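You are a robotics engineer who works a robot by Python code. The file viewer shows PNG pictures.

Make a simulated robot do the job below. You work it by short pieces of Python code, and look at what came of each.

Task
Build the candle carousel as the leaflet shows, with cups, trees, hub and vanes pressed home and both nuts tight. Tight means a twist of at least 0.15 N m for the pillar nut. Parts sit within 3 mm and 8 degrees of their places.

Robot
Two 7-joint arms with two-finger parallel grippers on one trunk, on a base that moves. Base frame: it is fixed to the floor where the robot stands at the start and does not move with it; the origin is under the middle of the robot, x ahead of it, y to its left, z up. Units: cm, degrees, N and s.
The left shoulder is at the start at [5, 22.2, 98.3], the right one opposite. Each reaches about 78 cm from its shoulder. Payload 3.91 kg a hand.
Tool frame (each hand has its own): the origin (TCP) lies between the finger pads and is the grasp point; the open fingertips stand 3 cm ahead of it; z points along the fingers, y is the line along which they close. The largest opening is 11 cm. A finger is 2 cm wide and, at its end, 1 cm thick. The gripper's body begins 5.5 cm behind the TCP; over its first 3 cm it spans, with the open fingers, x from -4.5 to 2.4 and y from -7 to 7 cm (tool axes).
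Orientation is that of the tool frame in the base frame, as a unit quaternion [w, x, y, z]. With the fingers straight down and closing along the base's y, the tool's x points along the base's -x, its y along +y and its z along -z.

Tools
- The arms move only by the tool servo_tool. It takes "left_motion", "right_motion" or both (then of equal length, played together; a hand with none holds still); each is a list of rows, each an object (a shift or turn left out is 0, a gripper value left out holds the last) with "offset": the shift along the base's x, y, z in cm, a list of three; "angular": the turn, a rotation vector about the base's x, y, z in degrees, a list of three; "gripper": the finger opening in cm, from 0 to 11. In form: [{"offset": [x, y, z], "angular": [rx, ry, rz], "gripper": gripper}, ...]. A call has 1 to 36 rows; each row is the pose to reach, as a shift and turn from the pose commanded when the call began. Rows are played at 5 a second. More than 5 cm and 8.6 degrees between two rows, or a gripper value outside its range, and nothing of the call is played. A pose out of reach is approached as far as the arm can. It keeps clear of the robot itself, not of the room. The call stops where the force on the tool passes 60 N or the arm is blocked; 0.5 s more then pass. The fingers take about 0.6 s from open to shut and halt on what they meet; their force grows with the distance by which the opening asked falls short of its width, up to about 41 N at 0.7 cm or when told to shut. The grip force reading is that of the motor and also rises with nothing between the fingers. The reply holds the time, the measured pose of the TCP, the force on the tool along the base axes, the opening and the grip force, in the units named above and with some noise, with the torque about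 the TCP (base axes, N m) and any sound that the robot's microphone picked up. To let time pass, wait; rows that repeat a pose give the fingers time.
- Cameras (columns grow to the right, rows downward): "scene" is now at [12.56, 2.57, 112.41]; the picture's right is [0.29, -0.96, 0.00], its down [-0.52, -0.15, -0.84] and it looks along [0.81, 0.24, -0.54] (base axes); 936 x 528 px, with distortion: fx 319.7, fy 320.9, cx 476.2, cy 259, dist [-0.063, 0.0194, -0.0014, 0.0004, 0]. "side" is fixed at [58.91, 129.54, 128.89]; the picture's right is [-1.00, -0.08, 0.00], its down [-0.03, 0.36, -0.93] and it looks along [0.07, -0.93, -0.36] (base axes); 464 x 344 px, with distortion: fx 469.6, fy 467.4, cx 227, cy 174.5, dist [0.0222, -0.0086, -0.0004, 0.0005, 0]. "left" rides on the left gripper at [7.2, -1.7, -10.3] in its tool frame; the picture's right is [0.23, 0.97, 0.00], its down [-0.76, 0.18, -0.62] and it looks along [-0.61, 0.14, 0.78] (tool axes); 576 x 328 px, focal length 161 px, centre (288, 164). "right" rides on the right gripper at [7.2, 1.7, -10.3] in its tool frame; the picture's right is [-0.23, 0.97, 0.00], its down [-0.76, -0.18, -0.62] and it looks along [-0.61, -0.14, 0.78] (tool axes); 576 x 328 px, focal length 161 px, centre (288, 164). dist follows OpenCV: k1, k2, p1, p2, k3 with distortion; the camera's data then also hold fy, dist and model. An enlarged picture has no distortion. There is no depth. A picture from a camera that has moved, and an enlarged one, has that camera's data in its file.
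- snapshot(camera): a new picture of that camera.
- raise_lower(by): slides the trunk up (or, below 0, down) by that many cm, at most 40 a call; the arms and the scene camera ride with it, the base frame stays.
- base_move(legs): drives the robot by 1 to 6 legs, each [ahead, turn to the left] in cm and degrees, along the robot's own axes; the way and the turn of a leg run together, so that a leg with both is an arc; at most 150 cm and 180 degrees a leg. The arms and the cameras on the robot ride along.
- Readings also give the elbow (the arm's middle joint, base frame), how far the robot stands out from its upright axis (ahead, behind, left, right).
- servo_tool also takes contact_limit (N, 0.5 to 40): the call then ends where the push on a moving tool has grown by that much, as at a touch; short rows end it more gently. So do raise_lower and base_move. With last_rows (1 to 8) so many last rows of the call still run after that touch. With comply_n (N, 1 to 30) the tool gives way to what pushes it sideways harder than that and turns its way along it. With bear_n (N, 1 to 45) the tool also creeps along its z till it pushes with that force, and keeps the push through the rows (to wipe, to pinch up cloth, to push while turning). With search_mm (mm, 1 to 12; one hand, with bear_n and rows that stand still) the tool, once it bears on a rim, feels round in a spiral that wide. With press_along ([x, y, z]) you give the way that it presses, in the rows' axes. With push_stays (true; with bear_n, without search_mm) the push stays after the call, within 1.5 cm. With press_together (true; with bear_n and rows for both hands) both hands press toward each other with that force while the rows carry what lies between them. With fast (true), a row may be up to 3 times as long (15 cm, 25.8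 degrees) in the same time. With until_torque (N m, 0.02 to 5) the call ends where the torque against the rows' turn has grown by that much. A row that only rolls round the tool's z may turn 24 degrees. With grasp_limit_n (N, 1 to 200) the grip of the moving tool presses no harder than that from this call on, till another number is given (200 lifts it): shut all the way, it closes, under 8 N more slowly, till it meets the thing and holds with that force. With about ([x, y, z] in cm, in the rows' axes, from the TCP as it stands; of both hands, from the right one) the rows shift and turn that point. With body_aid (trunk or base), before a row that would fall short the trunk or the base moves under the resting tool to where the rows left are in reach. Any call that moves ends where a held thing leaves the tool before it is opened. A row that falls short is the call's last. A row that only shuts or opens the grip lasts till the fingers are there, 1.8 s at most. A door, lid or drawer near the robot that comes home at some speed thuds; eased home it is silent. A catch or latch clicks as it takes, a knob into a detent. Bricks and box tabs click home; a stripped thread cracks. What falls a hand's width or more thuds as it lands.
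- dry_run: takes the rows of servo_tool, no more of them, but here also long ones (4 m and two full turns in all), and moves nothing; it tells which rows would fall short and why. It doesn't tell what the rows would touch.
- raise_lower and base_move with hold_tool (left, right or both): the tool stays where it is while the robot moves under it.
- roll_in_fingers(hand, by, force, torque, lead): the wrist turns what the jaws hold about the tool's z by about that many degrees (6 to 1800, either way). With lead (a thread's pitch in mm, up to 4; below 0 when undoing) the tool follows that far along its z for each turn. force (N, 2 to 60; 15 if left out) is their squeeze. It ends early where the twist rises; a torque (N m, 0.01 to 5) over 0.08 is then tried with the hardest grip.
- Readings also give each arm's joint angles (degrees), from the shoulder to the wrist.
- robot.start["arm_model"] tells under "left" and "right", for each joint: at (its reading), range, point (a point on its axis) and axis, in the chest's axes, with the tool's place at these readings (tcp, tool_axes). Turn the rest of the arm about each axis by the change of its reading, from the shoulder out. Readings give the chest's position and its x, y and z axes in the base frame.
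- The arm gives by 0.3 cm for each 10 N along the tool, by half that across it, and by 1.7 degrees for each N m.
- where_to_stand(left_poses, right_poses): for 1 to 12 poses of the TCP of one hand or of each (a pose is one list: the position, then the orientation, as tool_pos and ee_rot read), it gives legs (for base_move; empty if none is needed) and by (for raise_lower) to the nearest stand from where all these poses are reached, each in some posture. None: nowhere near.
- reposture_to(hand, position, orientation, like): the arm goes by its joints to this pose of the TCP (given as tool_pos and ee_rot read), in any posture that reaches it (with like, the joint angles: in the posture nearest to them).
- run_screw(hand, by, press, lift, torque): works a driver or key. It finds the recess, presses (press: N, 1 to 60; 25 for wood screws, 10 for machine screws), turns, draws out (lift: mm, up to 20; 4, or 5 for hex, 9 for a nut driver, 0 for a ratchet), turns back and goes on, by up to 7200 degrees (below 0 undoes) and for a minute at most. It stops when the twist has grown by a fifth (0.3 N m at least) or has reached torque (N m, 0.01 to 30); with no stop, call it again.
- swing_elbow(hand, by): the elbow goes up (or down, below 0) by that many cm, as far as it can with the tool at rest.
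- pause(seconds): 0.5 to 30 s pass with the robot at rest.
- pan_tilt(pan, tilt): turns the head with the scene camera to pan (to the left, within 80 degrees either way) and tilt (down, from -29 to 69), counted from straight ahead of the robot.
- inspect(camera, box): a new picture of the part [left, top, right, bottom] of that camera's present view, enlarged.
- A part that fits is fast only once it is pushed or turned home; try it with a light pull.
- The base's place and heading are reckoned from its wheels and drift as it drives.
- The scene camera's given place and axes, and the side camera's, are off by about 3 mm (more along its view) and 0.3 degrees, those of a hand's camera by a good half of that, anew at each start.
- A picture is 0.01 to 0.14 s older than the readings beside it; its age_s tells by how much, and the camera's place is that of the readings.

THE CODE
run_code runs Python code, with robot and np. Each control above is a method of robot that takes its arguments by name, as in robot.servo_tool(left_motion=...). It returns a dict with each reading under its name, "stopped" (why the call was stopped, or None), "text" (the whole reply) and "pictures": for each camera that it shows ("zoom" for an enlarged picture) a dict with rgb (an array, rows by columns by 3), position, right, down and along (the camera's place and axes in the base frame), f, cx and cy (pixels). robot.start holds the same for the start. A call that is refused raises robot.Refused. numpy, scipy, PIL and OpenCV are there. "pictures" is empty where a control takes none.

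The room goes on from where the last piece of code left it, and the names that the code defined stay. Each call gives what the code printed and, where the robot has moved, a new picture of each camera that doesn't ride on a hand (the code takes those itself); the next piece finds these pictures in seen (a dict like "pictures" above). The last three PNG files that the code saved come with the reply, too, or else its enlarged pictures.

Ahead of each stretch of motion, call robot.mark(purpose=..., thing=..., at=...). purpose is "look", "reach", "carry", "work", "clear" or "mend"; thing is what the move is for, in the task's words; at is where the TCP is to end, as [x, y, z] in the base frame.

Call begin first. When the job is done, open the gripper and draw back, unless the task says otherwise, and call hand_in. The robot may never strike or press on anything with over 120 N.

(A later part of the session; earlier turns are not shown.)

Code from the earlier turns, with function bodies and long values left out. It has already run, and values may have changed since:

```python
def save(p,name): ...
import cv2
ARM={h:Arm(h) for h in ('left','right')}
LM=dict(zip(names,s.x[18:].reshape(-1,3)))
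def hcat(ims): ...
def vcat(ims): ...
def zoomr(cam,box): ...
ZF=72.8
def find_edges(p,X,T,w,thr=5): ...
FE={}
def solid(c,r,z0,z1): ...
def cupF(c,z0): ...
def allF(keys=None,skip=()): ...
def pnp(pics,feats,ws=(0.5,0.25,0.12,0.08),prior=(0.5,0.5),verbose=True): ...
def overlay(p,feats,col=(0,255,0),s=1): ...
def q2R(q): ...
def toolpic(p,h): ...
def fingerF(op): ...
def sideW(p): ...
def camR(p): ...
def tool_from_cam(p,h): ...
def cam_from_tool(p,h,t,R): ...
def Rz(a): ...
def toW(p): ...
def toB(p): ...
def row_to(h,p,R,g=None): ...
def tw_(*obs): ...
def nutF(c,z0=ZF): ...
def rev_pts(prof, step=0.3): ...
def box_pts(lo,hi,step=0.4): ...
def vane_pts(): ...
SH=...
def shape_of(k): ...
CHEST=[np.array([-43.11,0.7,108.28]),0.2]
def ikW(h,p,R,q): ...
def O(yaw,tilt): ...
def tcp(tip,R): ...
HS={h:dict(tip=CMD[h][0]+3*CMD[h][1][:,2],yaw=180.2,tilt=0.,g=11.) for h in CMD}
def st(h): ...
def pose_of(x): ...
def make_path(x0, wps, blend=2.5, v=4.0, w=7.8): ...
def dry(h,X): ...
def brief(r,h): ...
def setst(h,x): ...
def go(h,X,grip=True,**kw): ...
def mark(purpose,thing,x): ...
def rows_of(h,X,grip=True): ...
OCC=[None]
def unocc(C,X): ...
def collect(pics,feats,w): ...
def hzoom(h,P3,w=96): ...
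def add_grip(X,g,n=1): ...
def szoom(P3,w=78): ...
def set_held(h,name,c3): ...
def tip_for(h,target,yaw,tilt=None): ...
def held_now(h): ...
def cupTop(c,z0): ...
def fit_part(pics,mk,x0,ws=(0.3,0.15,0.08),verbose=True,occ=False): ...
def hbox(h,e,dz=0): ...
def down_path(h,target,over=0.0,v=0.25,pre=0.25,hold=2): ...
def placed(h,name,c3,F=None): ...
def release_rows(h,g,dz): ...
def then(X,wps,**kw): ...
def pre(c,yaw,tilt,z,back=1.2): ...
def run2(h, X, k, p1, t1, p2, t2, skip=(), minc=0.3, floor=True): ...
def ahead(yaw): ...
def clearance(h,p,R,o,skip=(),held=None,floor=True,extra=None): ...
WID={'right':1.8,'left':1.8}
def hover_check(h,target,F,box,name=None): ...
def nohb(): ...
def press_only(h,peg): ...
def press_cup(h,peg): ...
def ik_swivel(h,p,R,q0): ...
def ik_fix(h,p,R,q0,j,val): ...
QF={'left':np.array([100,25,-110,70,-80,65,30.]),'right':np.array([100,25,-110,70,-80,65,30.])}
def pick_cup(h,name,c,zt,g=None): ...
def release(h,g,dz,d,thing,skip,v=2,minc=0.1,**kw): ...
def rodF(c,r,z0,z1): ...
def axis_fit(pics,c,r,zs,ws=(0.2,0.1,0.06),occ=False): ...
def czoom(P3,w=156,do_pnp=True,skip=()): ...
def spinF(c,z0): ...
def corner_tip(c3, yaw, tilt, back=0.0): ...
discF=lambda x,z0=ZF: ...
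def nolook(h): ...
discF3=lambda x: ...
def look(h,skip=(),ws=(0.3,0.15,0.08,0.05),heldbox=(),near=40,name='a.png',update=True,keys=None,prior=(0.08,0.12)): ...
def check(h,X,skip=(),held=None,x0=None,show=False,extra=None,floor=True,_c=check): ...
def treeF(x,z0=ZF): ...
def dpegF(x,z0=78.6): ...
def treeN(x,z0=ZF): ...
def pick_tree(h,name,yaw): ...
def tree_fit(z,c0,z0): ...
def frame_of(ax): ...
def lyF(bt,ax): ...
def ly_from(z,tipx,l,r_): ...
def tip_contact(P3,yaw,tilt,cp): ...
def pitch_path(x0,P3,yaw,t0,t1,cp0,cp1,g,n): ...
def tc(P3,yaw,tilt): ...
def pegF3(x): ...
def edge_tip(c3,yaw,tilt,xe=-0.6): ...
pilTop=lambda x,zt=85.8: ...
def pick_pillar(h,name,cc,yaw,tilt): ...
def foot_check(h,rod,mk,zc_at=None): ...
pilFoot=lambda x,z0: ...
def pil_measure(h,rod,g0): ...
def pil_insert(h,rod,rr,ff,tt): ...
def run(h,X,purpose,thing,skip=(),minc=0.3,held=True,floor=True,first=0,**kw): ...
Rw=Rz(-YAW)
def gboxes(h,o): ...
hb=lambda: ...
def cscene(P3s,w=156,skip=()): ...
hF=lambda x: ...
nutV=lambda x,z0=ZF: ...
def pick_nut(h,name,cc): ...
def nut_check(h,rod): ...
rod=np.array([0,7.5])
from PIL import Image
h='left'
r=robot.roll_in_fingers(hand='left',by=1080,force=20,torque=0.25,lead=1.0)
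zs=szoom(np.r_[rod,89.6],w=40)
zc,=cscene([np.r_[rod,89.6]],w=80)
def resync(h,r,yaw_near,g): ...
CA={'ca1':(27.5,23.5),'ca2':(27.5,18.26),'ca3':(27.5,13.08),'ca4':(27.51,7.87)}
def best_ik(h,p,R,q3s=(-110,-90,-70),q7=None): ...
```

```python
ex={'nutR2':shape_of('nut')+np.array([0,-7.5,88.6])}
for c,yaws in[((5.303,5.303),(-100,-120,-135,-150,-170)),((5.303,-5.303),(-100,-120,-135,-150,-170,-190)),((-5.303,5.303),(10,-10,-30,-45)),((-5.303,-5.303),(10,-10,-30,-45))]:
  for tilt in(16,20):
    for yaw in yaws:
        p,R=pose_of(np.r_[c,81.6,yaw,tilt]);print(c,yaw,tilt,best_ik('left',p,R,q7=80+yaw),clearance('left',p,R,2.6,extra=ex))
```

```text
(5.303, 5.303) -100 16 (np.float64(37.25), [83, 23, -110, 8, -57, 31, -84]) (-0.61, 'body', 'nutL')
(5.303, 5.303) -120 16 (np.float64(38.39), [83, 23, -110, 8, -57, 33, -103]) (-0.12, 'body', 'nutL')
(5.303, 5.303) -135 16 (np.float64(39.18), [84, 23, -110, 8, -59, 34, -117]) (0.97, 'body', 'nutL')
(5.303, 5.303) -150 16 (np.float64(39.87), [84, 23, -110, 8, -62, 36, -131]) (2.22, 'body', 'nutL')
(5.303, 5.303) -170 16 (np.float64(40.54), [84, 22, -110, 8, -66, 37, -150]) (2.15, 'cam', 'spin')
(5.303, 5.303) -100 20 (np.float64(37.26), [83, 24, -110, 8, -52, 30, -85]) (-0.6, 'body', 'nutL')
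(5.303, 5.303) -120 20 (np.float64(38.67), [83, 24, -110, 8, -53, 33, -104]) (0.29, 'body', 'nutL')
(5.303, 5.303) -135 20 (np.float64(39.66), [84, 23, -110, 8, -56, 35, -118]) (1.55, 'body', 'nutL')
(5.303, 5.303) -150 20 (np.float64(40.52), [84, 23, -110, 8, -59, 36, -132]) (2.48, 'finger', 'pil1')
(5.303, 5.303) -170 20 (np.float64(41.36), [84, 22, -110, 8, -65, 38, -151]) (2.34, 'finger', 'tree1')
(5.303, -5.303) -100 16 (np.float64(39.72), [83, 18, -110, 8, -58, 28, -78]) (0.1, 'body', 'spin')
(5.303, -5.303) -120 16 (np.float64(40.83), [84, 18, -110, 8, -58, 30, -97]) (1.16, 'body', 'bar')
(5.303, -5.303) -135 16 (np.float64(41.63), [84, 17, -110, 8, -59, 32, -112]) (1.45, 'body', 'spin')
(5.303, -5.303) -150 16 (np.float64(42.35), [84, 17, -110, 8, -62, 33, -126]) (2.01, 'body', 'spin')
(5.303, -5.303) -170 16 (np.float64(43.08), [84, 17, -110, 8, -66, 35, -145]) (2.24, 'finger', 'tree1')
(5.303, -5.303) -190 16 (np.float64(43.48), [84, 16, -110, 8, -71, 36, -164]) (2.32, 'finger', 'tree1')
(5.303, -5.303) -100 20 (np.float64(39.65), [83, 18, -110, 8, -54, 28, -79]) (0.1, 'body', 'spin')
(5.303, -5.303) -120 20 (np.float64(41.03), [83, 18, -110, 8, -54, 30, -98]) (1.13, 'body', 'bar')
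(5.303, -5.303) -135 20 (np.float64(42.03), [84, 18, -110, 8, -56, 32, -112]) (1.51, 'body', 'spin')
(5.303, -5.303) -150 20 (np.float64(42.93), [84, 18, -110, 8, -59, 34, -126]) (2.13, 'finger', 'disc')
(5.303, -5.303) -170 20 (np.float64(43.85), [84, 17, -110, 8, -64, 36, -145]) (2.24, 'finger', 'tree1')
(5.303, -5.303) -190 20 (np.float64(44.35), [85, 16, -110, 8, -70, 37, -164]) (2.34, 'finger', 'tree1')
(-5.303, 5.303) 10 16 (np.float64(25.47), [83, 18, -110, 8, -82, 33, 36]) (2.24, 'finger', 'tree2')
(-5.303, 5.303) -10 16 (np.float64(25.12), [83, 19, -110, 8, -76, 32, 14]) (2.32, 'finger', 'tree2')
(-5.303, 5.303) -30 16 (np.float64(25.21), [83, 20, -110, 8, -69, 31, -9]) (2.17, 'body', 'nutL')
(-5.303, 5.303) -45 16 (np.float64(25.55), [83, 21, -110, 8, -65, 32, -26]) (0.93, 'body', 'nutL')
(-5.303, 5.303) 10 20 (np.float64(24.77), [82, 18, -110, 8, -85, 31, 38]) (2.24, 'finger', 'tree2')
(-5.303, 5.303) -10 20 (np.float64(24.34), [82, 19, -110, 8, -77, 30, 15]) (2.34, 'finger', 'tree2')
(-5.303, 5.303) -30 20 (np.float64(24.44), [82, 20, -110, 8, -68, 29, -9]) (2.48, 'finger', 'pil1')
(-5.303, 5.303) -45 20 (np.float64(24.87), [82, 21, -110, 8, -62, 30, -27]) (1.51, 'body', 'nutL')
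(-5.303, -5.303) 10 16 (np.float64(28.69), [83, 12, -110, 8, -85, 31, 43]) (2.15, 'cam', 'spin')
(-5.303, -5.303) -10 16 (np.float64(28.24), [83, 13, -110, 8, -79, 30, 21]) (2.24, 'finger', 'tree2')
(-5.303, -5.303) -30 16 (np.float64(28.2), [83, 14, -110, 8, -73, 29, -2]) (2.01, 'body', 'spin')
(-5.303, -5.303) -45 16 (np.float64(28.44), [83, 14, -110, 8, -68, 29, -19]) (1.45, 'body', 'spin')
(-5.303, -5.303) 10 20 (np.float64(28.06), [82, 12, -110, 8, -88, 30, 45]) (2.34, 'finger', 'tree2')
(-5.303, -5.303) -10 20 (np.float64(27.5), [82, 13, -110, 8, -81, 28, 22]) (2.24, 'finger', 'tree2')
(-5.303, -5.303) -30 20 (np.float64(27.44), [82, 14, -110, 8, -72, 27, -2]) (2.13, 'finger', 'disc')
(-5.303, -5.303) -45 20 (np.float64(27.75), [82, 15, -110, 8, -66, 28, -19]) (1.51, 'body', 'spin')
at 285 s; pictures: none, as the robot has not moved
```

```python
print(CHEST)
def best_ik(h,p,R,q3s=(-110,-90,-70),q7=None):
    out=[]
    for q3 in q3s:
        q0=QF[h].copy()
        if q7 is not None:q0[6]=q7
        q,e=ik_fix(h,p,R,q0,2,q3);out.append((round(float(e),2),np.round(q).astype(int).tolist()))
    return min(out,key=lambda a:a[0])
for k in('ca4','ca1'):
  for yaw,tilt in[(-15,12),(-15,16),(-15,20),(-30,20)]:
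    for z in (78.5,84):
        p,R=pose_of(np.r_[CA[k],z,yaw,tilt]);print(k,yaw,tilt,z,best_ik('left',p,R,(-90,)))
for c,yaws in[((5.303,5.303),(-140,)),((5.303,-5.303),(-140,)),((-5.303,5.303),(-15,)),((-5.303,-5.303),(-15,))]:
  for tilt in(16,20):
    for yaw in yaws:
      for z in(81.6,88,97):
        p,R=pose_of(np.r_[c,z,yaw,tilt]);print(c,yaw,tilt,z,[best_ik('left',p,R,(q3,),q7=80+yaw) for q3 in(-110,-90,-70)])
```

```text
[array([-43.16,   0.78, 108.99]), np.float64(-16.881048535649594)]
ca4 -15 12 78.5 (0.0, [81, 23, -90, 36, -95, 70, 16])
ca4 -15 12 84 (0.0, [86, 25, -90, 41, -95, 75, 18])
ca4 -15 16 78.5 (0.0, [80, 28, -90, 46, -99, 66, 22])
ca4 -15 16 84 (0.0, [86, 29, -90, 50, -98, 71, 23])
ca4 -15 20 78.5 (0.0, [80, 31, -90, 53, -103, 62, 27])
ca4 -15 20 84 (0.0, [85, 33, -90, 57, -101, 68, 28])
ca4 -30 20 78.5 (0.0, [80, 32, -90, 51, -96, 60, 7])
ca4 -30 20 84 (0.0, [85, 34, -90, 55, -94, 66, 8])
ca1 -15 12 78.5 (0.0, [80, 42, -90, 43, -91, 68, 3])
ca1 -15 12 84 (0.0, [86, 44, -90, 47, -91, 74, 5])
ca1 -15 16 78.5 (0.0, [79, 46, -90, 51, -93, 64, 7])
ca1 -15 16 84 (0.0, [86, 48, -90, 55, -93, 70, 9])
ca1 -15 20 78.5 (0.0, [79, 50, -90, 57, -95, 59, 11])
ca1 -15 20 84 (0.0, [85, 52, -90, 61, -95, 65, 12])
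ca1 -30 20 78.5 (0.0, [79, 50, -90, 53, -87, 59, -11])
ca1 -30 20 84 (0.0, [85, 52, -90, 56, -87, 65, -9])
(5.303, 5.303) -140 16 81.6 [(0.0, [96, 45, -110, 91, -70, 71, -83]), (0.0, [82, 46, -90, 91, -80, 81, -80]), (0.0, [68, 45, -70, 91, -90, 91, -79])]
(5.303, 5.303) -140 16 88 [(0.0, [104, 45, -110, 92, -64, 77, -82]), (0.0, [90, 47, -90, 92, -74, 87, -78]), (0.0, [76, 45, -70, 92, -84, 97, -76])]
(5.303, 5.303) -140 16 97 [(0.0, [116, 44, -110, 90, -56, 86, -81]), (0.0, [102, 46, -90, 90, -66, 95, -77]), (0.0, [88, 44, -70, 90, -75, 105, -73])]
(5.303, 5.303) -140 20 81.6 [(0.0, [95, 45, -110, 88, -65, 71, -87]), (0.0, [81, 47, -90, 88, -76, 81, -84]), (0.0, [68, 45, -70, 88, -86, 91, -82])]
(5.303, 5.303) -140 20 88 [(0.0, [103, 46, -110, 90, -60, 77, -85]), (0.0, [90, 47, -90, 90, -71, 86, -81]), (0.0, [76, 46, -70, 90, -80, 96, -79])]
(5.303, 5.303) -140 20 97 [(0.0, [115, 44, -110, 87, -53, 86, -84]), (0.0, [101, 46, -90, 87, -63, 95, -79]), (0.0, [88, 44, -70, 87, -72, 104, -75])]
(5.303, -5.303) -140 16 81.6 [(0.0, [95, 26, -110, 79, -66, 69, -77]), (0.0, [82, 28, -90, 79, -81, 80, -74]), (0.0, [70, 26, -70, 79, -95, 92, -73])]
(5.303, -5.303) -140 16 88 [(0.0, [103, 27, -110, 80, -60, 74, -77]), (0.0, [90, 29, -90, 80, -75, 85, -72]), (0.0, [77, 27, -70, 80, -88, 97, -70])]
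(5.303, -5.303) -140 16 97 [(0.0, [114, 25, -110, 78, -52, 82, -77]), (0.0, [101, 27, -90, 78, -66, 92, -71]), (0.0, [89, 25, -70, 78, -80, 103, -68])]
(5.303, -5.303) -140 20 81.6 [(0.0, [94, 27, -110, 77, -61, 69, -81]), (0.0, [82, 29, -90, 77, -76, 80, -77]), (0.0, [70, 27, -70, 77, -91, 91, -76])]
(5.303, -5.303) -140 20 88 [(0.0, [102, 27, -110, 79, -56, 74, -80]), (0.0, [90, 29, -90, 79, -71, 84, -75]), (0.0, [77, 27, -70, 79, -85, 96, -73])]
(5.303, -5.303) -140 20 97 [(0.0, [113, 26, -110, 76, -48, 82, -80]), (0.0, [100, 28, -90, 76, -63, 91, -74]), (0.0, [88, 26, -70, 76, -77, 102, -70])]
(-5.303, 5.303) -15 16 81.6 [(0.0, [94, 48, -110, 136, -117, 77, 95]), (0.0, [75, 50, -90, 136, -121, 89, 88]), (0.0, [56, 48, -70, 136, -126, 99, 81])]
(-5.303, 5.303) -15 16 88 [(0.0, [110, 48, -110, 138, -101, 77, 92]), (0.0, [90, 50, -90, 138, -106, 90, 89]), (0.0, [71, 48, -70, 138, -111, 102, 85])]
(-5.303, 5.303) -15 16 97 [(0.0, [130, 47, -110, 134, -80, 78, 85]), (0.0, [111, 50, -90, 134, -85, 91, 86]), (0.0, [92, 47, -70, 134, -90, 104, 87])]
(-5.303, 5.303) -15 20 81.6 [(0.0, [93, 48, -110, 139, -123, 79, 98]), (0.0, [73, 50, -90, 139, -127, 90, 91]), (0.0, [54, 48, -70, 139, -132, 100, 82])]
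(-5.303, 5.303) -15 20 88 [(0.0, [109, 48, -110, 141, -107, 78, 96]), (0.0, [89, 50, -90, 141, -111, 91, 92]), (0.0, [70, 48, -70, 141, -116, 103, 87])]
(-5.303, 5.303) -15 20 97 [(0.0, [130, 48, -110, 137, -84, 78, 88]), (0.0, [111, 50, -90, 137, -89, 91, 89]), (0.0, [92, 48, -70, 137, -93, 104, 89])]
(-5.303, -5.303) -15 16 81.6 [(0.0, [97, 24, -110, 120, -109, 75, 103]), (0.0, [77, 27, -90, 120, -119, 92, 95]), (0.0, [57, 24, -70, 120, -131, 108, 84])]
(-5.303, -5.303) -15 16 88 [(0.0, [111, 23, -110, 122, -96, 73, 100]), (0.0, [90, 27, -90, 122, -106, 92, 97]), (0.0, [70, 23, -70, 122, -117, 110, 90])]
(-5.303, -5.303) -15 16 97 [(0.0, [129, 24, -110, 119, -76, 72, 91]), (0.0, [109, 27, -90, 119, -87, 90, 94]), (0.0, [89, 24, -70, 119, -98, 109, 93])]
(-5.303, -5.303) -15 20 81.6 [(0.0, [96, 23, -110, 123, -115, 77, 107]), (0.0, [75, 27, -90, 123, -125, 94, 97]), (0.0, [55, 23, -70, 123, -137, 109, 84])]
(-5.303, -5.303) -15 20 88 [(0.0, [110, 23, -110, 125, -101, 74, 105]), (0.0, [89, 27, -90, 125, -110, 93, 99]), (0.0, [68, 23, -70, 125, -122, 111, 90])]
(-5.303, -5.303) -15 20 97 [(0.0, [129, 23, -110, 122, -81, 71, 96]), (0.0, [109, 27, -90, 122, -91, 91, 97]), (0.0, [88, 23, -70, 122, -102, 110, 95])]
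at 285 s; pictures: none, as the robot has not moved
```

```python
TC=15.
def ca_tip(c,yaw,z=78.2,back=0.):
    R=O(yaw,TC);t=np.r_[c[0],c[1],z]+ahead(yaw)*((80.4-z)/2*np.tan(np.radians(TC)))
    return t-back*R[:,2]
h='left';WID[h]=0
X=make_path(st(h),[dict(d=[0,0,3.4],v=1.6),dict(tip=[8,8,93],yaw=-110,tilt=5),dict(tip=ca_tip(CA['ca4'],-15,back=5.2),yaw=-15,tilt=TC,g=3.2)],blend=2.0)
print(np.round(X[:5],2))
r=run(h,X,'clear','nut',minc=0.25)
```

```text
[[   0.01    7.58   89.24 -156.6     0.      3.5 ]
 [   0.01    7.58   90.38 -156.6     0.      3.5 ]
 [   0.24    7.6    91.68 -155.28    0.14    3.5 ]
 [   1.07    7.64   92.31 -150.4     0.67    3.5 ]
 [   2.35    7.71   92.45 -142.97    1.46    3.5 ]]
23 rows; tight (cm,row): {('finger', 'bar'): (0.43, 1), ('finger', 'nutL'): (0.51, 2)}
t 290.4 stopped None | tip [26.57  8.13 83.18] F [ 1.36  0.05 -0.6 ] T [-0.02  0.01  0.01] open 3.23 grip 0.1
  q [77.9, 30.0, -73.6, 52.9, -111.2, 78.3, 24.2] elbow [ -2.87  25.44 104.1 ] chest [-43.16   0.88 109.  ]
   ["left joints allow a turn about the tool's z of: [190.0, -150.0]", 'stops so far: 1']
at 290 s; pictures: scene, side
```

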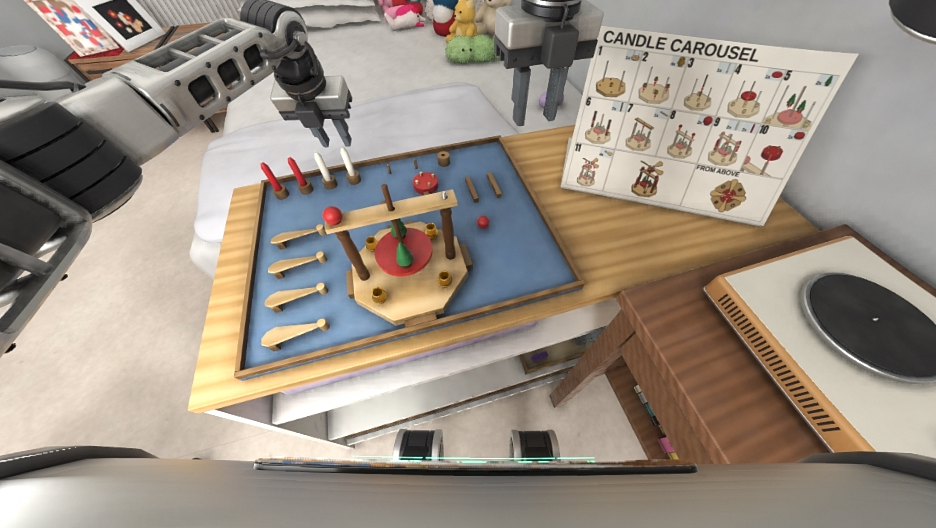

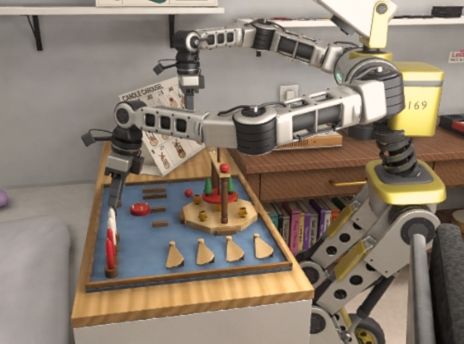

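```python
h='right';WID[h]=0
print(LM['nutR'],FE['nutR'][0])
for yaw in(0,20,40,60):
    p,R=pose_of(np.r_[6.54,-15.43,73.2,yaw,0]);p2,R2=pose_of(np.r_[0,-7.5,89.3,yaw,0])
    print(yaw,best_ik(h,p,R,(-100,),q7=40+yaw),clearance(h,p,R,3.6,skip=('nutR',),floor=False),best_ik(h,p2,R2,(-100,),q7=40+yaw))
zc,zc2=cscene([np.r_[6.54,-15.43,74],np.r_[0,-7.5,89]],w=80)
OCC[0]=None
zs=szoom(np.r_[6.54,-15.43,74],w=40);zs2=szoom(np.r_[0,-7.5,89],w=40)
cR=fit_part([zc,zs],nutV,[6.54,-15.43],(0.15,0.08))
rodR=fit_part([zc2,zs2],lambda x:rodF(x,0.3,88.75,89.3),[0,-7.5],(0.15,0.08))
save(vcat([hcat([overlay(zc,nutV(cR))[100:448,250:700],overlay(zs,nutV(cR))]),hcat([overlay(zc2,rodF(rodR,.3,88.7,89.4))[100:448,250:700],overlay(zs2,rodF(rodR,.3,88.7,89.4))])]),'b.png')
```

```text
[  6.54 -15.43  75.  ] ('cyl', array([  6.54, -15.43,  75.  ]), 1.17, 73.55, 74.25)
0 (0.0, [79, 4, -100, 56, -94, 75, 37]) (2.93, 'body', 'bar') (0.0, [101, 4, -100, 81, -77, 83, 58])
20 (0.0, [79, 4, -100, 56, -94, 75, 17]) (2.41, 'body', 'bar') (0.0, [101, 4, -100, 81, -77, 83, 38])
40 (0.0, [79, 4, -100, 56, -93, 75, -3]) (2.83, 'body', 'bar') (0.0, [101, 4, -100, 81, -77, 83, 18])
60 (0.0, [79, 4, -100, 56, -93, 75, -23]) (2.35, 'body', 'bar') (0.0, [101, 4, -100, 81, -77, 83, -2])
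pnp [ 0.02 -0.06 -0.02 -0.02 -0.    0.07] n 1042 med 0.016
fit [6.588, -15.475] n 119 med 0.023
fit [0.071, -7.512] n 17 med 0.003
at 290 s; pictures: b.png
```

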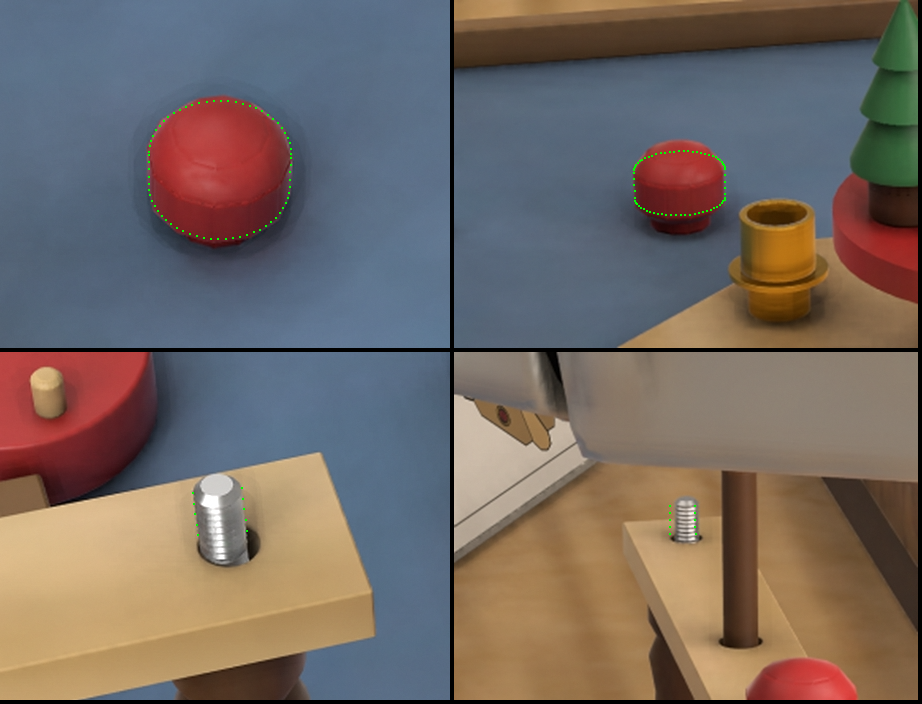

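```python
cR=np.array([6.56,-15.45])
X=make_path(st(h),[dict(tip=[cR[0],cR[1]-0.5,82],yaw=38),dict(tip=[cR[0],cR[1],76.6],yaw=45,v=2.2)],blend=2.0)
r=run(h,X,'reach','nut',minc=0.5)
look(h,name='a.png');z=hzoom(h,np.r_[cR,74]);c2=fit_part([z],nutV,cR,(0.15,0.08),occ=True)
save(overlay(z,nutV(c2)),'b.png')
```

```text
10 rows; tight (cm,row): {}
t 292.7 stopped None | tip [  6.47 -15.66  76.67] F [0.63 0.04 0.3 ] T [-0.02  0.01  0.  ] open 3.54 grip 0.1
  q [86.6, 4.3, -107.0, 59.4, -84.1, 73.6, -6.9] elbow [-16.54 -30.96 106.77] chest [-43.16   0.89 109.  ]
   ["right joints allow a turn about the tool's z of: [180.0, -160.0]", 'stops so far: 1']
pnp [ 0.05  0.01 -0.07 -0.32  0.32 -0.12] n 120 med 0.015
tip seen [6.527, -15.504, 76.588] minus believed [-0.033, -0.054, -0.012] tiles 7
fit [6.56, -15.441] n 76 med 0.013
at 293 s; pictures: scene, side, a.png, b.png
```

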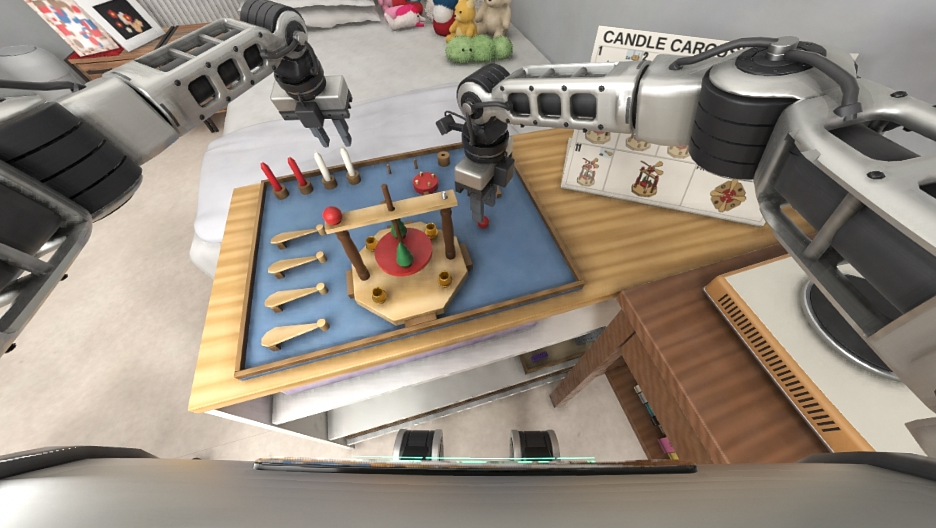

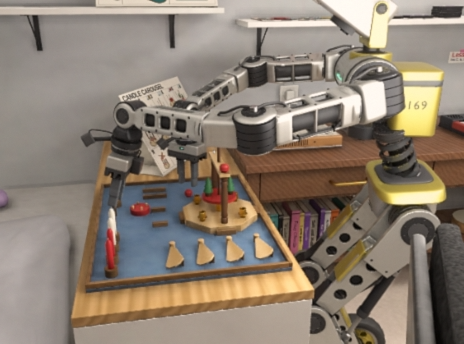

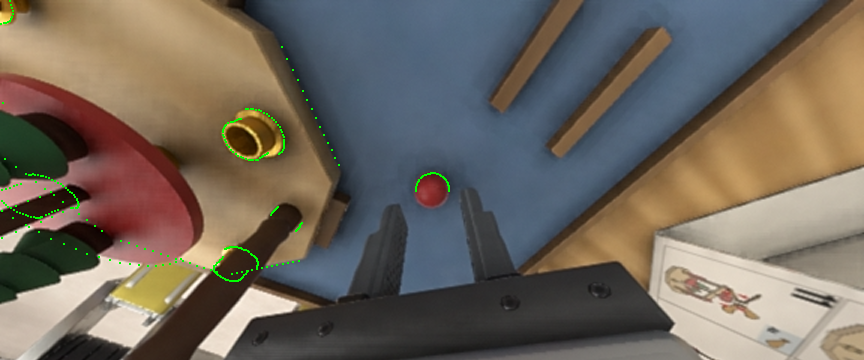

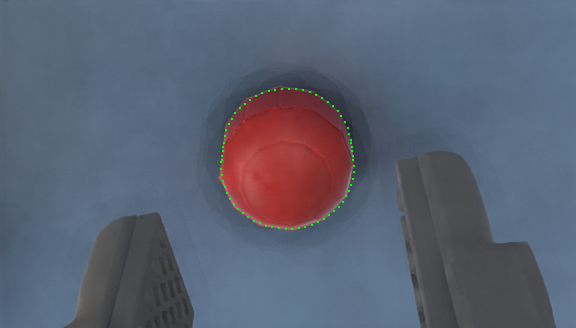

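```python
WID[h]=2.3
im=pick_nut(h,'nutR',c2);save(im,'b.png')
```

```text
8 rows; tight (cm,row): {('finger', 'floor'): (0.4, 6)}
t 294.9 stopped None | tip [  6.65 -15.43  73.31] F [-0.8   0.11 -0.4 ] T [ 0.04  0.02 -0.01] open 2.25 grip 23.8
  q [82.9, 2.8, -108.3, 56.2, -85.9, 70.6, -7.8] elbow [-16.46 -30.13 104.71] chest [-43.16   0.88 109.  ]
   ["right joints allow a turn about the tool's z of: [180.0, -160.0]", 'stops so far: 1']
pnp [ 0.07 -0.03  0.24 -0.2  -0.43 -0.22] n 102 med 0.007
tip seen [6.717, -15.498, 73.402] minus believed [0.157, -0.057, 0.202] tiles 5
fit [6.656, -15.542] n 49 med 0.014
held at (tool) [-0.08 -0.02  3.6 ]
at 295 s; pictures: scene, side, b.png
```

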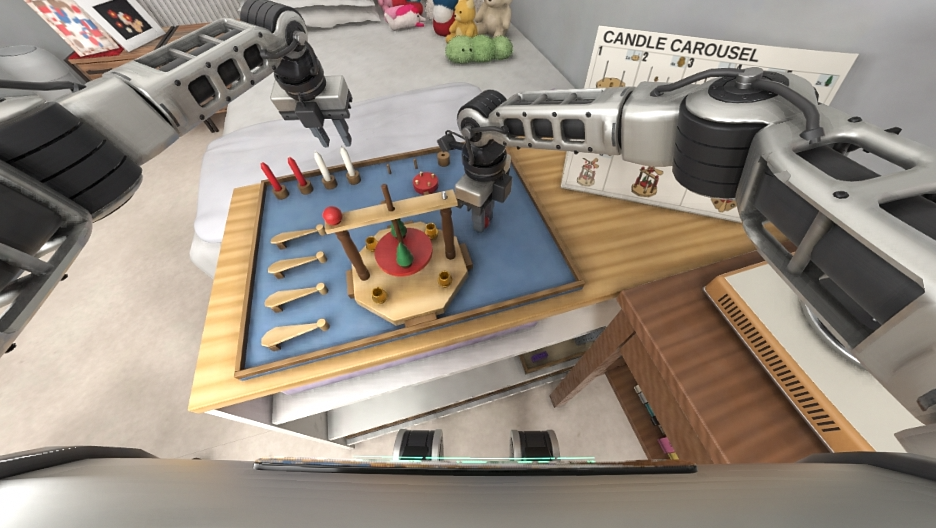

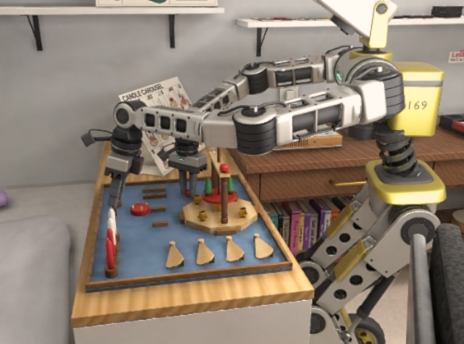

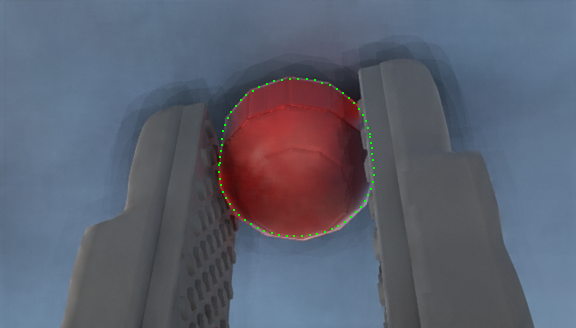

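```python
HS[h]['tip']=np.array([6.60,-15.46,73.25]);nolook(h);set_held(h,'nutR',np.array([6.60,-15.46,ZF]))
X=make_path(st(h),[dict(d=[0,0,3],v=2),dict(tip=[5.2,-13.5,88],yaw=75),dict(tip=[2.6,-10.4,91.6],yaw=90,v=3),dict(tip=[0,-7.5,91.5],yaw=100,v=2.2),dict(tip=[0,-7.5,90.6],v=0.8)],blend=1.8)
r=run(h,X,'carry','nut',minc=0.3)
rod=np.array([0,-7.5]);nolook(h);p_=held_now(h)
zc,=cscene([np.r_[rod,90]],w=80);zs=szoom(np.r_[rod,90],w=40);z=hzoom(h,p_);OCC[0]=None
def nutF(p_,rod):return [('cyl',p_,0.78,p_[2]+.05,p_[2]+.45),('circ',p_,0.78,'near'),('cyl',rod,0.3,88.7,89.4)]+nutV(p_,p_[2])
F=nutF(p_,rod);print(p_)
save(hcat([overlay(zc,F)[:,250:700],overlay(zs,F,s=2)[100:626,250:750],overlay(z,F)[:,150:450]]),'b.png')
```

```text
held at (tool) [0.   0.   3.45]
12 rows; tight (cm,row): {('finger', 'floor'): (0.74, 1), ('held', 'rodR'): (0.73, 12)}
t 297.6 stopped None | tip [-0.1  -7.39 90.54] F [ 1.19  0.19 -0.5 ] T [0.02 0.01 0.01] open 2.25 grip 23.9
  q [100.3, 4.7, -96.5, 81.1, -79.3, 86.1, -41.2] elbow [-17.11 -31.02 114.26] chest [-43.15   0.87 109.  ]
   ["right joints allow a turn about the tool's z of: [220.0, -130.0]", 'stops so far: 1']
pnp [-0.01 -0.03  0.12 -0.05  0.07  0.05] n 868 med 0.015
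[ 0.   -7.5  90.15]
at 298 s; pictures: scene, side, b.png
```

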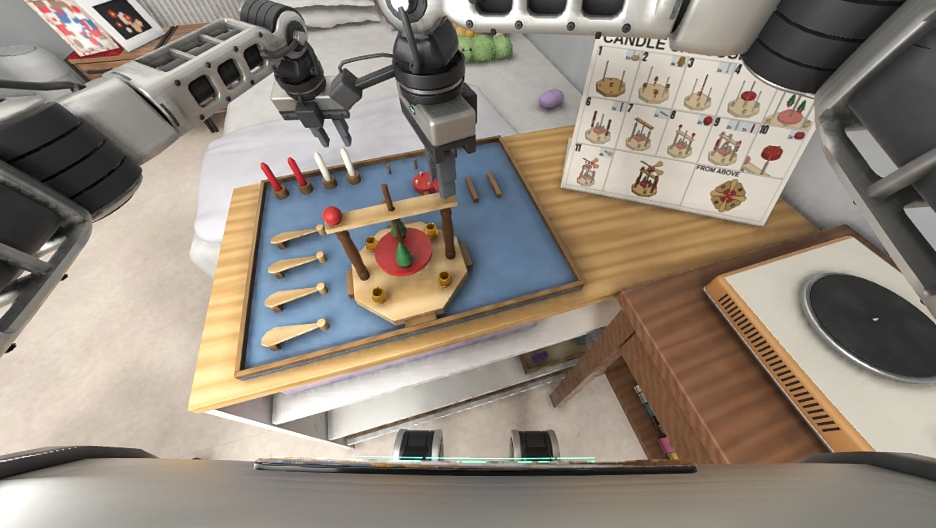

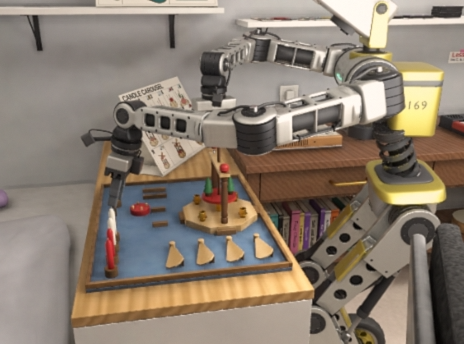

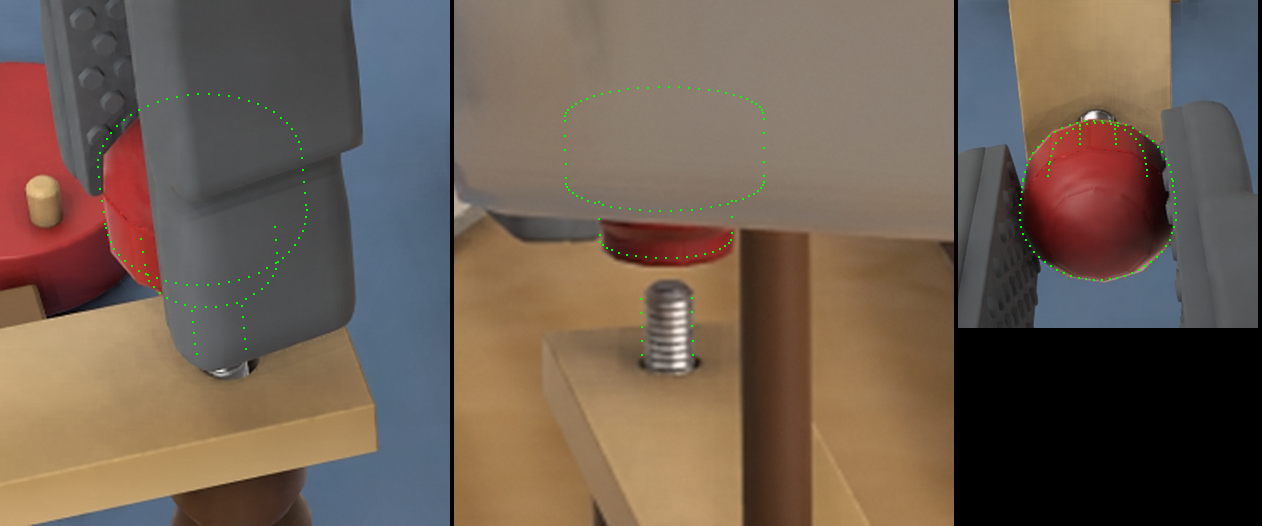

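```python
HS[h]['tip']=np.array([0,-7.51,90.52])
X=make_path(st(h),[dict(tip=[-0.01,-7.5,90.25],n=1),dict(d=[0,0,-0.8],v=0.17)],blend=1.0)
mark('carry','nut',X[-1]);r=go(h,X,contact_limit=3)
zs=szoom(np.r_[rod,89.6],w=40);zc,=cscene([np.r_[rod,89.6]],w=80)
save(hcat([zc['rgb'][:,250:700],cv2.resize(zs['rgb'],None,fx=2,fy=2)[100:626,250:750]]),'b.png')
```

```text
t 299.2 stopped None | tip [-0.09 -7.34 89.65] F [-0.46 -0.18  0.3 ] T [ 0.03 -0.01  0.04] open 2.25 grip 23.4
  q [99.4, 4.6, -97.1, 81.1, -80.1, 85.2, -41.1] elbow [-16.78 -30.85 113.63] chest [-43.16   0.88 109.  ]
   ["right joints allow a turn about the tool's z of: [220.0, -130.0]", 'stops so far: 1']
pnp [-0.   -0.04  0.04 -0.04  0.02  0.06] n 887 med 0.016
at 299 s; pictures: scene, side, b.png
```

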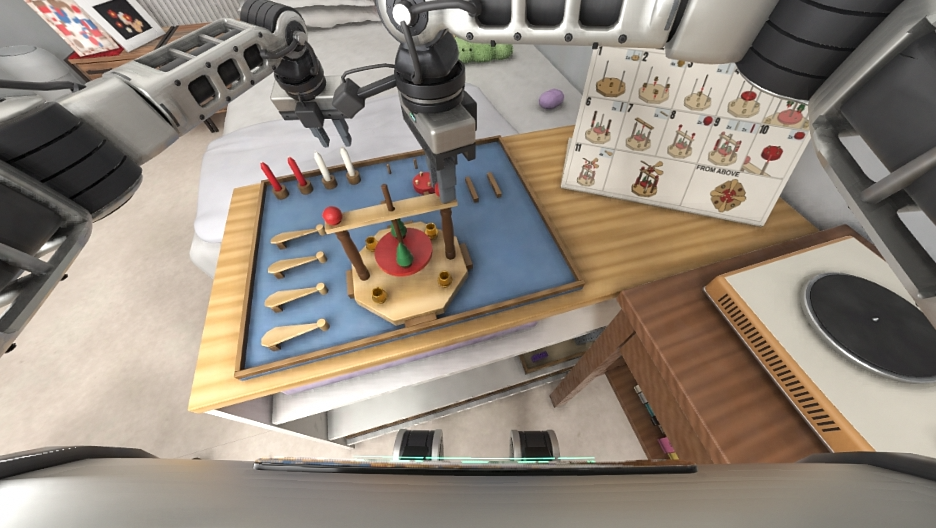

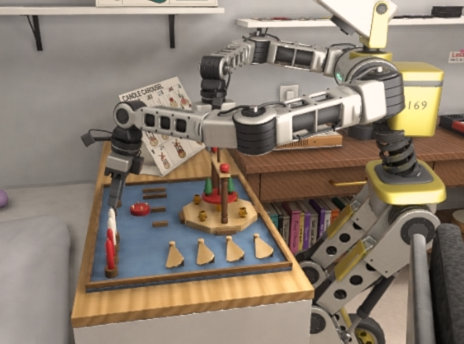

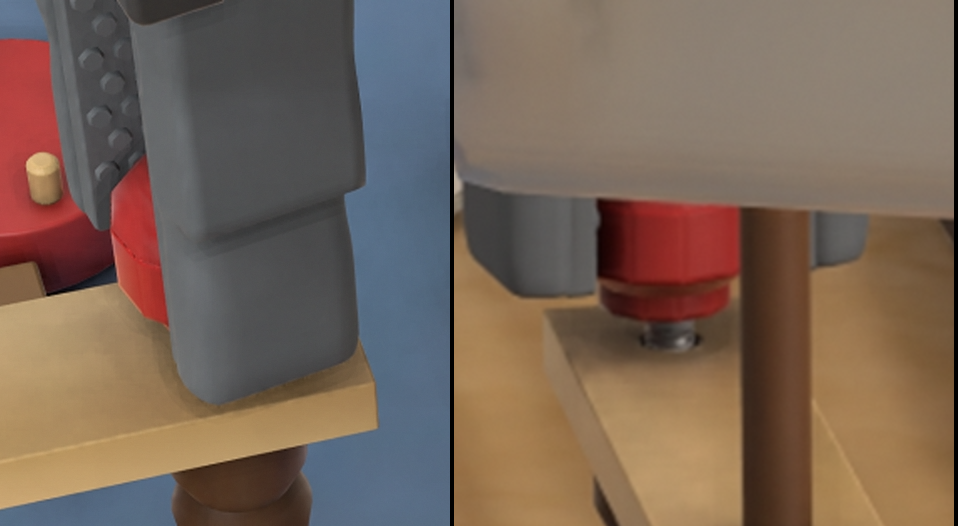

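```python
x=st(h);X=np.array([np.r_[x[:3],x[3]-a,0,0] for a in [10,30,52,74,96,118,140,162,180,190]])
o=check(h,X,skip=('rodR',))
t_=robot.dry_run(right_motion=rows_of(h,X))['text'];print(t_)
if 'every row is in reach' in t_:
    mark('work','nut',X[-1]);r=go(h,X,bear_n=4,until_torque=0.25)
    zs=szoom(np.r_[rod,89.6],w=40);zc,=cscene([np.r_[rod,89.6]],w=80)
    save(hcat([zc['rgb'][:,250:700],cv2.resize(zs['rgb'],None,fx=2,fy=2)[100:626,250:750]]),'b.png')
```

```text
10 rows; tight (cm,row): {('finger', 'bar'): (0.85, 1)}
every row is in reach
t 301.7 stopped None | tip [-0.07 -7.56 89.37] F [-0.96 -2.02  3.4 ] T [-0.02 -0.    0.01] open 2.25 grip 23.7
  q [106.8, 2.8, -107.5, 80.7, -70.2, 77.4, 146.5] elbow [-17.29 -30.04 116.98] chest [-43.19   0.86 109.  ]
   ["right joints allow a turn about the tool's z of: [30.0, -320.0]", 'stops so far: 1']
pnp [-0.02  0.02  0.01 -0.03 -0.    0.02] n 883 med 0.015
at 302 s; pictures: scene, side, b.png
```

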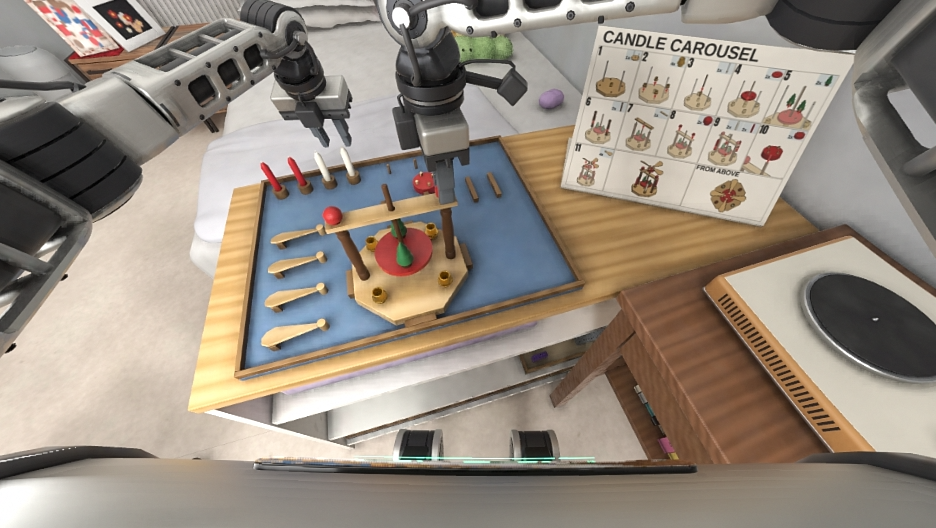

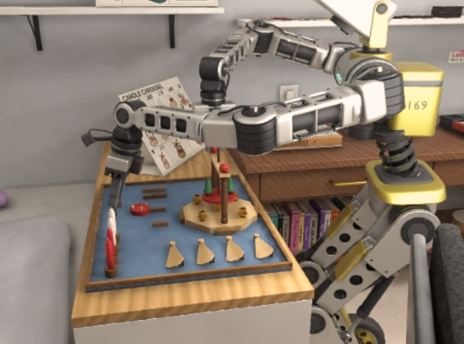

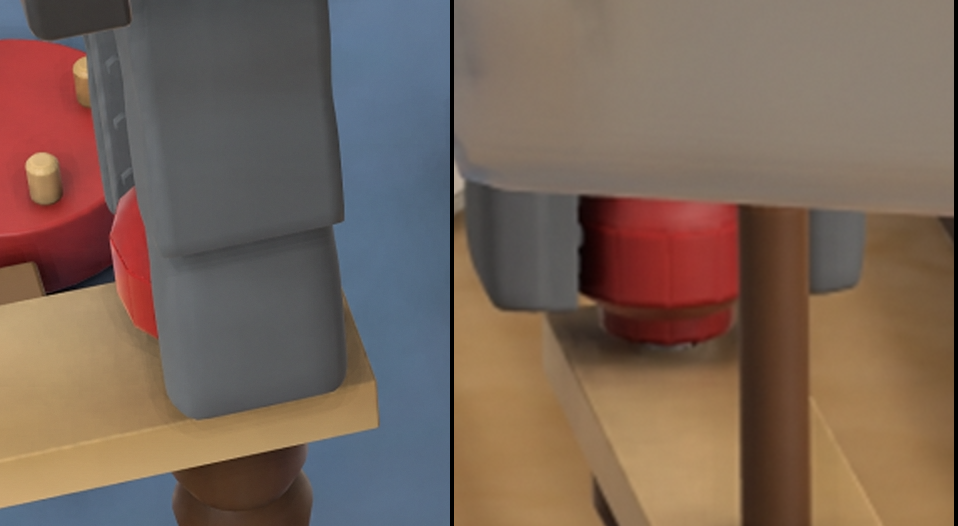

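```python
robot.mark(purpose='work',thing='nut',at=[round(float(a),1) for a in toB(np.array([0,-7.5,92.1]))])
r=robot.roll_in_fingers(hand='right',by=1260,force=20,torque=0.25,lead=1.0);brief(r,h)
zs=szoom(np.r_[rod,89.6],w=40);zc,=cscene([np.r_[rod,89.6]],w=80)
save(hcat([zc['rgb'][:,250:700],cv2.resize(zs['rgb'],None,fx=2,fy=2)[100:626,250:750]]),'b.png')
```

```text
t 370.0 stopped the twist at the wrist rose to the torque asked for | tip [-0.1  -7.54 88.98] F [-0.56 -0.16  0.4 ] T [-0.   -0.04  0.04] open 3.61 grip 0.0
  q [93.1, 4.9, -90.2, 80.6, -86.5, 91.1, -1.0] elbow [-16.62 -31.11 110.78] chest [-43.16   0.88 109.  ]
   ['stops so far: 1', 'fingers rolled: 925.0', 'strokes: 8', 'stopped: the twist at the wrist rose to the torque asked for']
pnp [-0.01  0.13 -0.08 -0.08 -0.06 -0.03] n 801 med 0.017
at 370 s; pictures: scene, side, b.png
```

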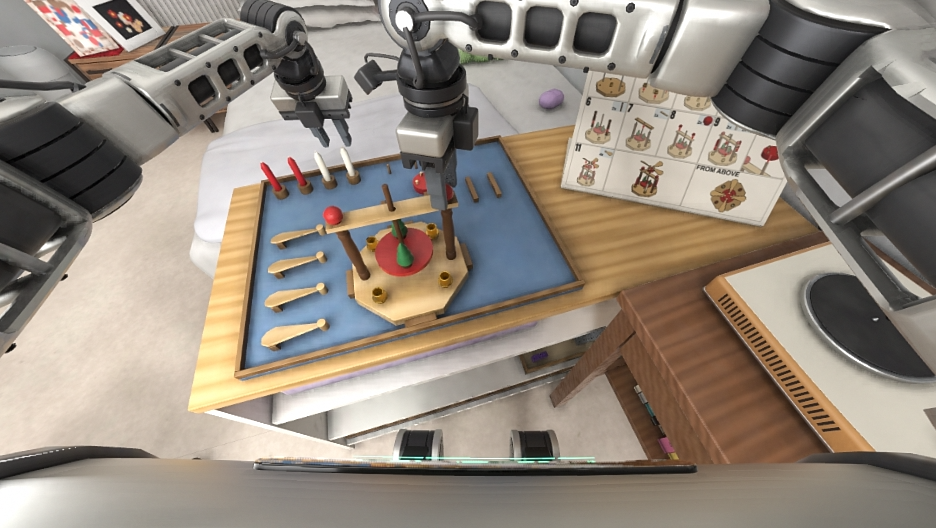

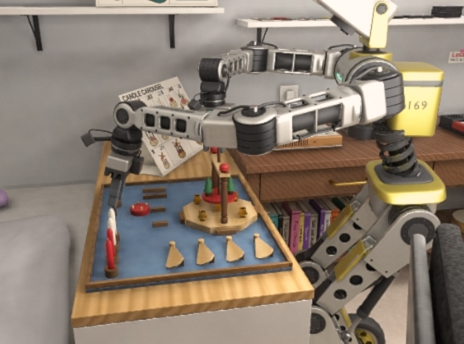

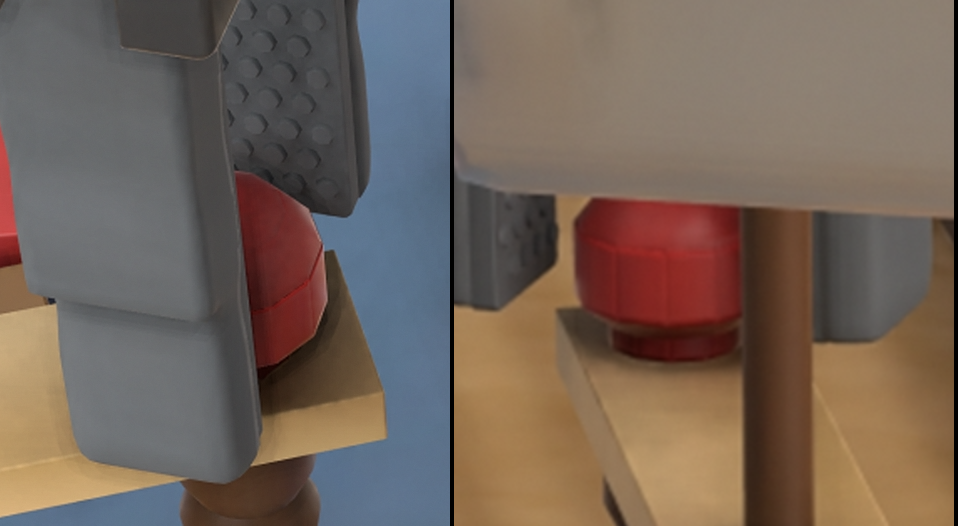

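```python
resync('right',r,60,3.6)
placed('right','nutR',[-0.08,-7.5,88.6],None)
WID['right']=0
X=make_path(st(h),[dict(d=[0,0,3.4],v=1.6),dict(tip=[7,-24,95],yaw=-5)],blend=2.0)
r=run(h,X,'clear','nut',minc=0.2)
```

```text
yaw 59.899999999989774 resid [-0.2   0.79 -0.02]
13 rows; tight (cm,row): {('finger', 'bar'): (0.58, 1), ('finger', 'nutR'): (0.62, 2)}
t 373.1 stopped None | tip [  6.87 -23.95  94.99] F [-0.36  0.2  -1.2 ] T [0.03 0.01 0.01] open 3.61 grip 0.0
  q [98.5, 15.6, -89.2, 60.4, -83.3, 96.8, 33.1] elbow [-18.8  -36.16 113.42] chest [-43.16   0.88 109.  ]
   ["right joints allow a turn about the tool's z of: [140.0, -200.0]", 'stops so far: 1']
at 373 s; pictures: scene, side
```

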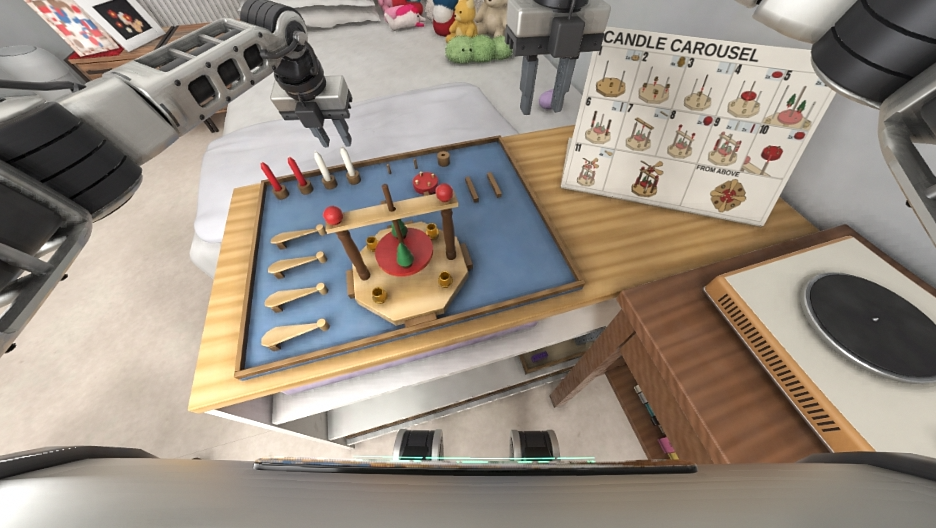

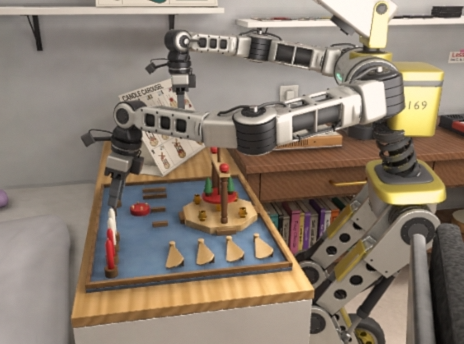

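```python
a=zoomr('scene',[585,130,775,225]);Image.fromarray(a['rgb']).save('a.png')
a=zoomr('scene',[690,120,790,176]);b=zoomr('scene',[680,165,790,227])
save(hcat([a['rgb'][:,100:700],b['rgb'][:,150:800]]),'c.png')
print(FE['rodL'],FE['pil1'],FE['spin'],FE['disc'],FE['base'][:2])
```

```text
[('cyl', [0, 7.5], 0.3, 88.8, 89.3)] [('cyl', [0, 7.5], 0.9, 74.9, 75.9), ('cyl', [0, 7.5], 0.9, 86.7, 87.7)] [('cyl', [0, 0], 0.4, 80, 87.4), ('cyl', [0, 0], 0.4, 89, 92.5)] [('circ', [0, 0, 79.4], 4.6, 'far')] [('seg', array([ 9.42,  3.9 , 74.75]), array([ 3.9 ,  9.42, 74.75]), array([0.71, 0.71, 0.  ]), 'far'), ('seg', array([ 9.42,  3.9 , 72.8 ]), array([ 3.9 ,  9.42, 72.8 ]), array([0.71, 0.71, 0.  ]), 'near')]
at 373 s; pictures: a.png, c.png
```

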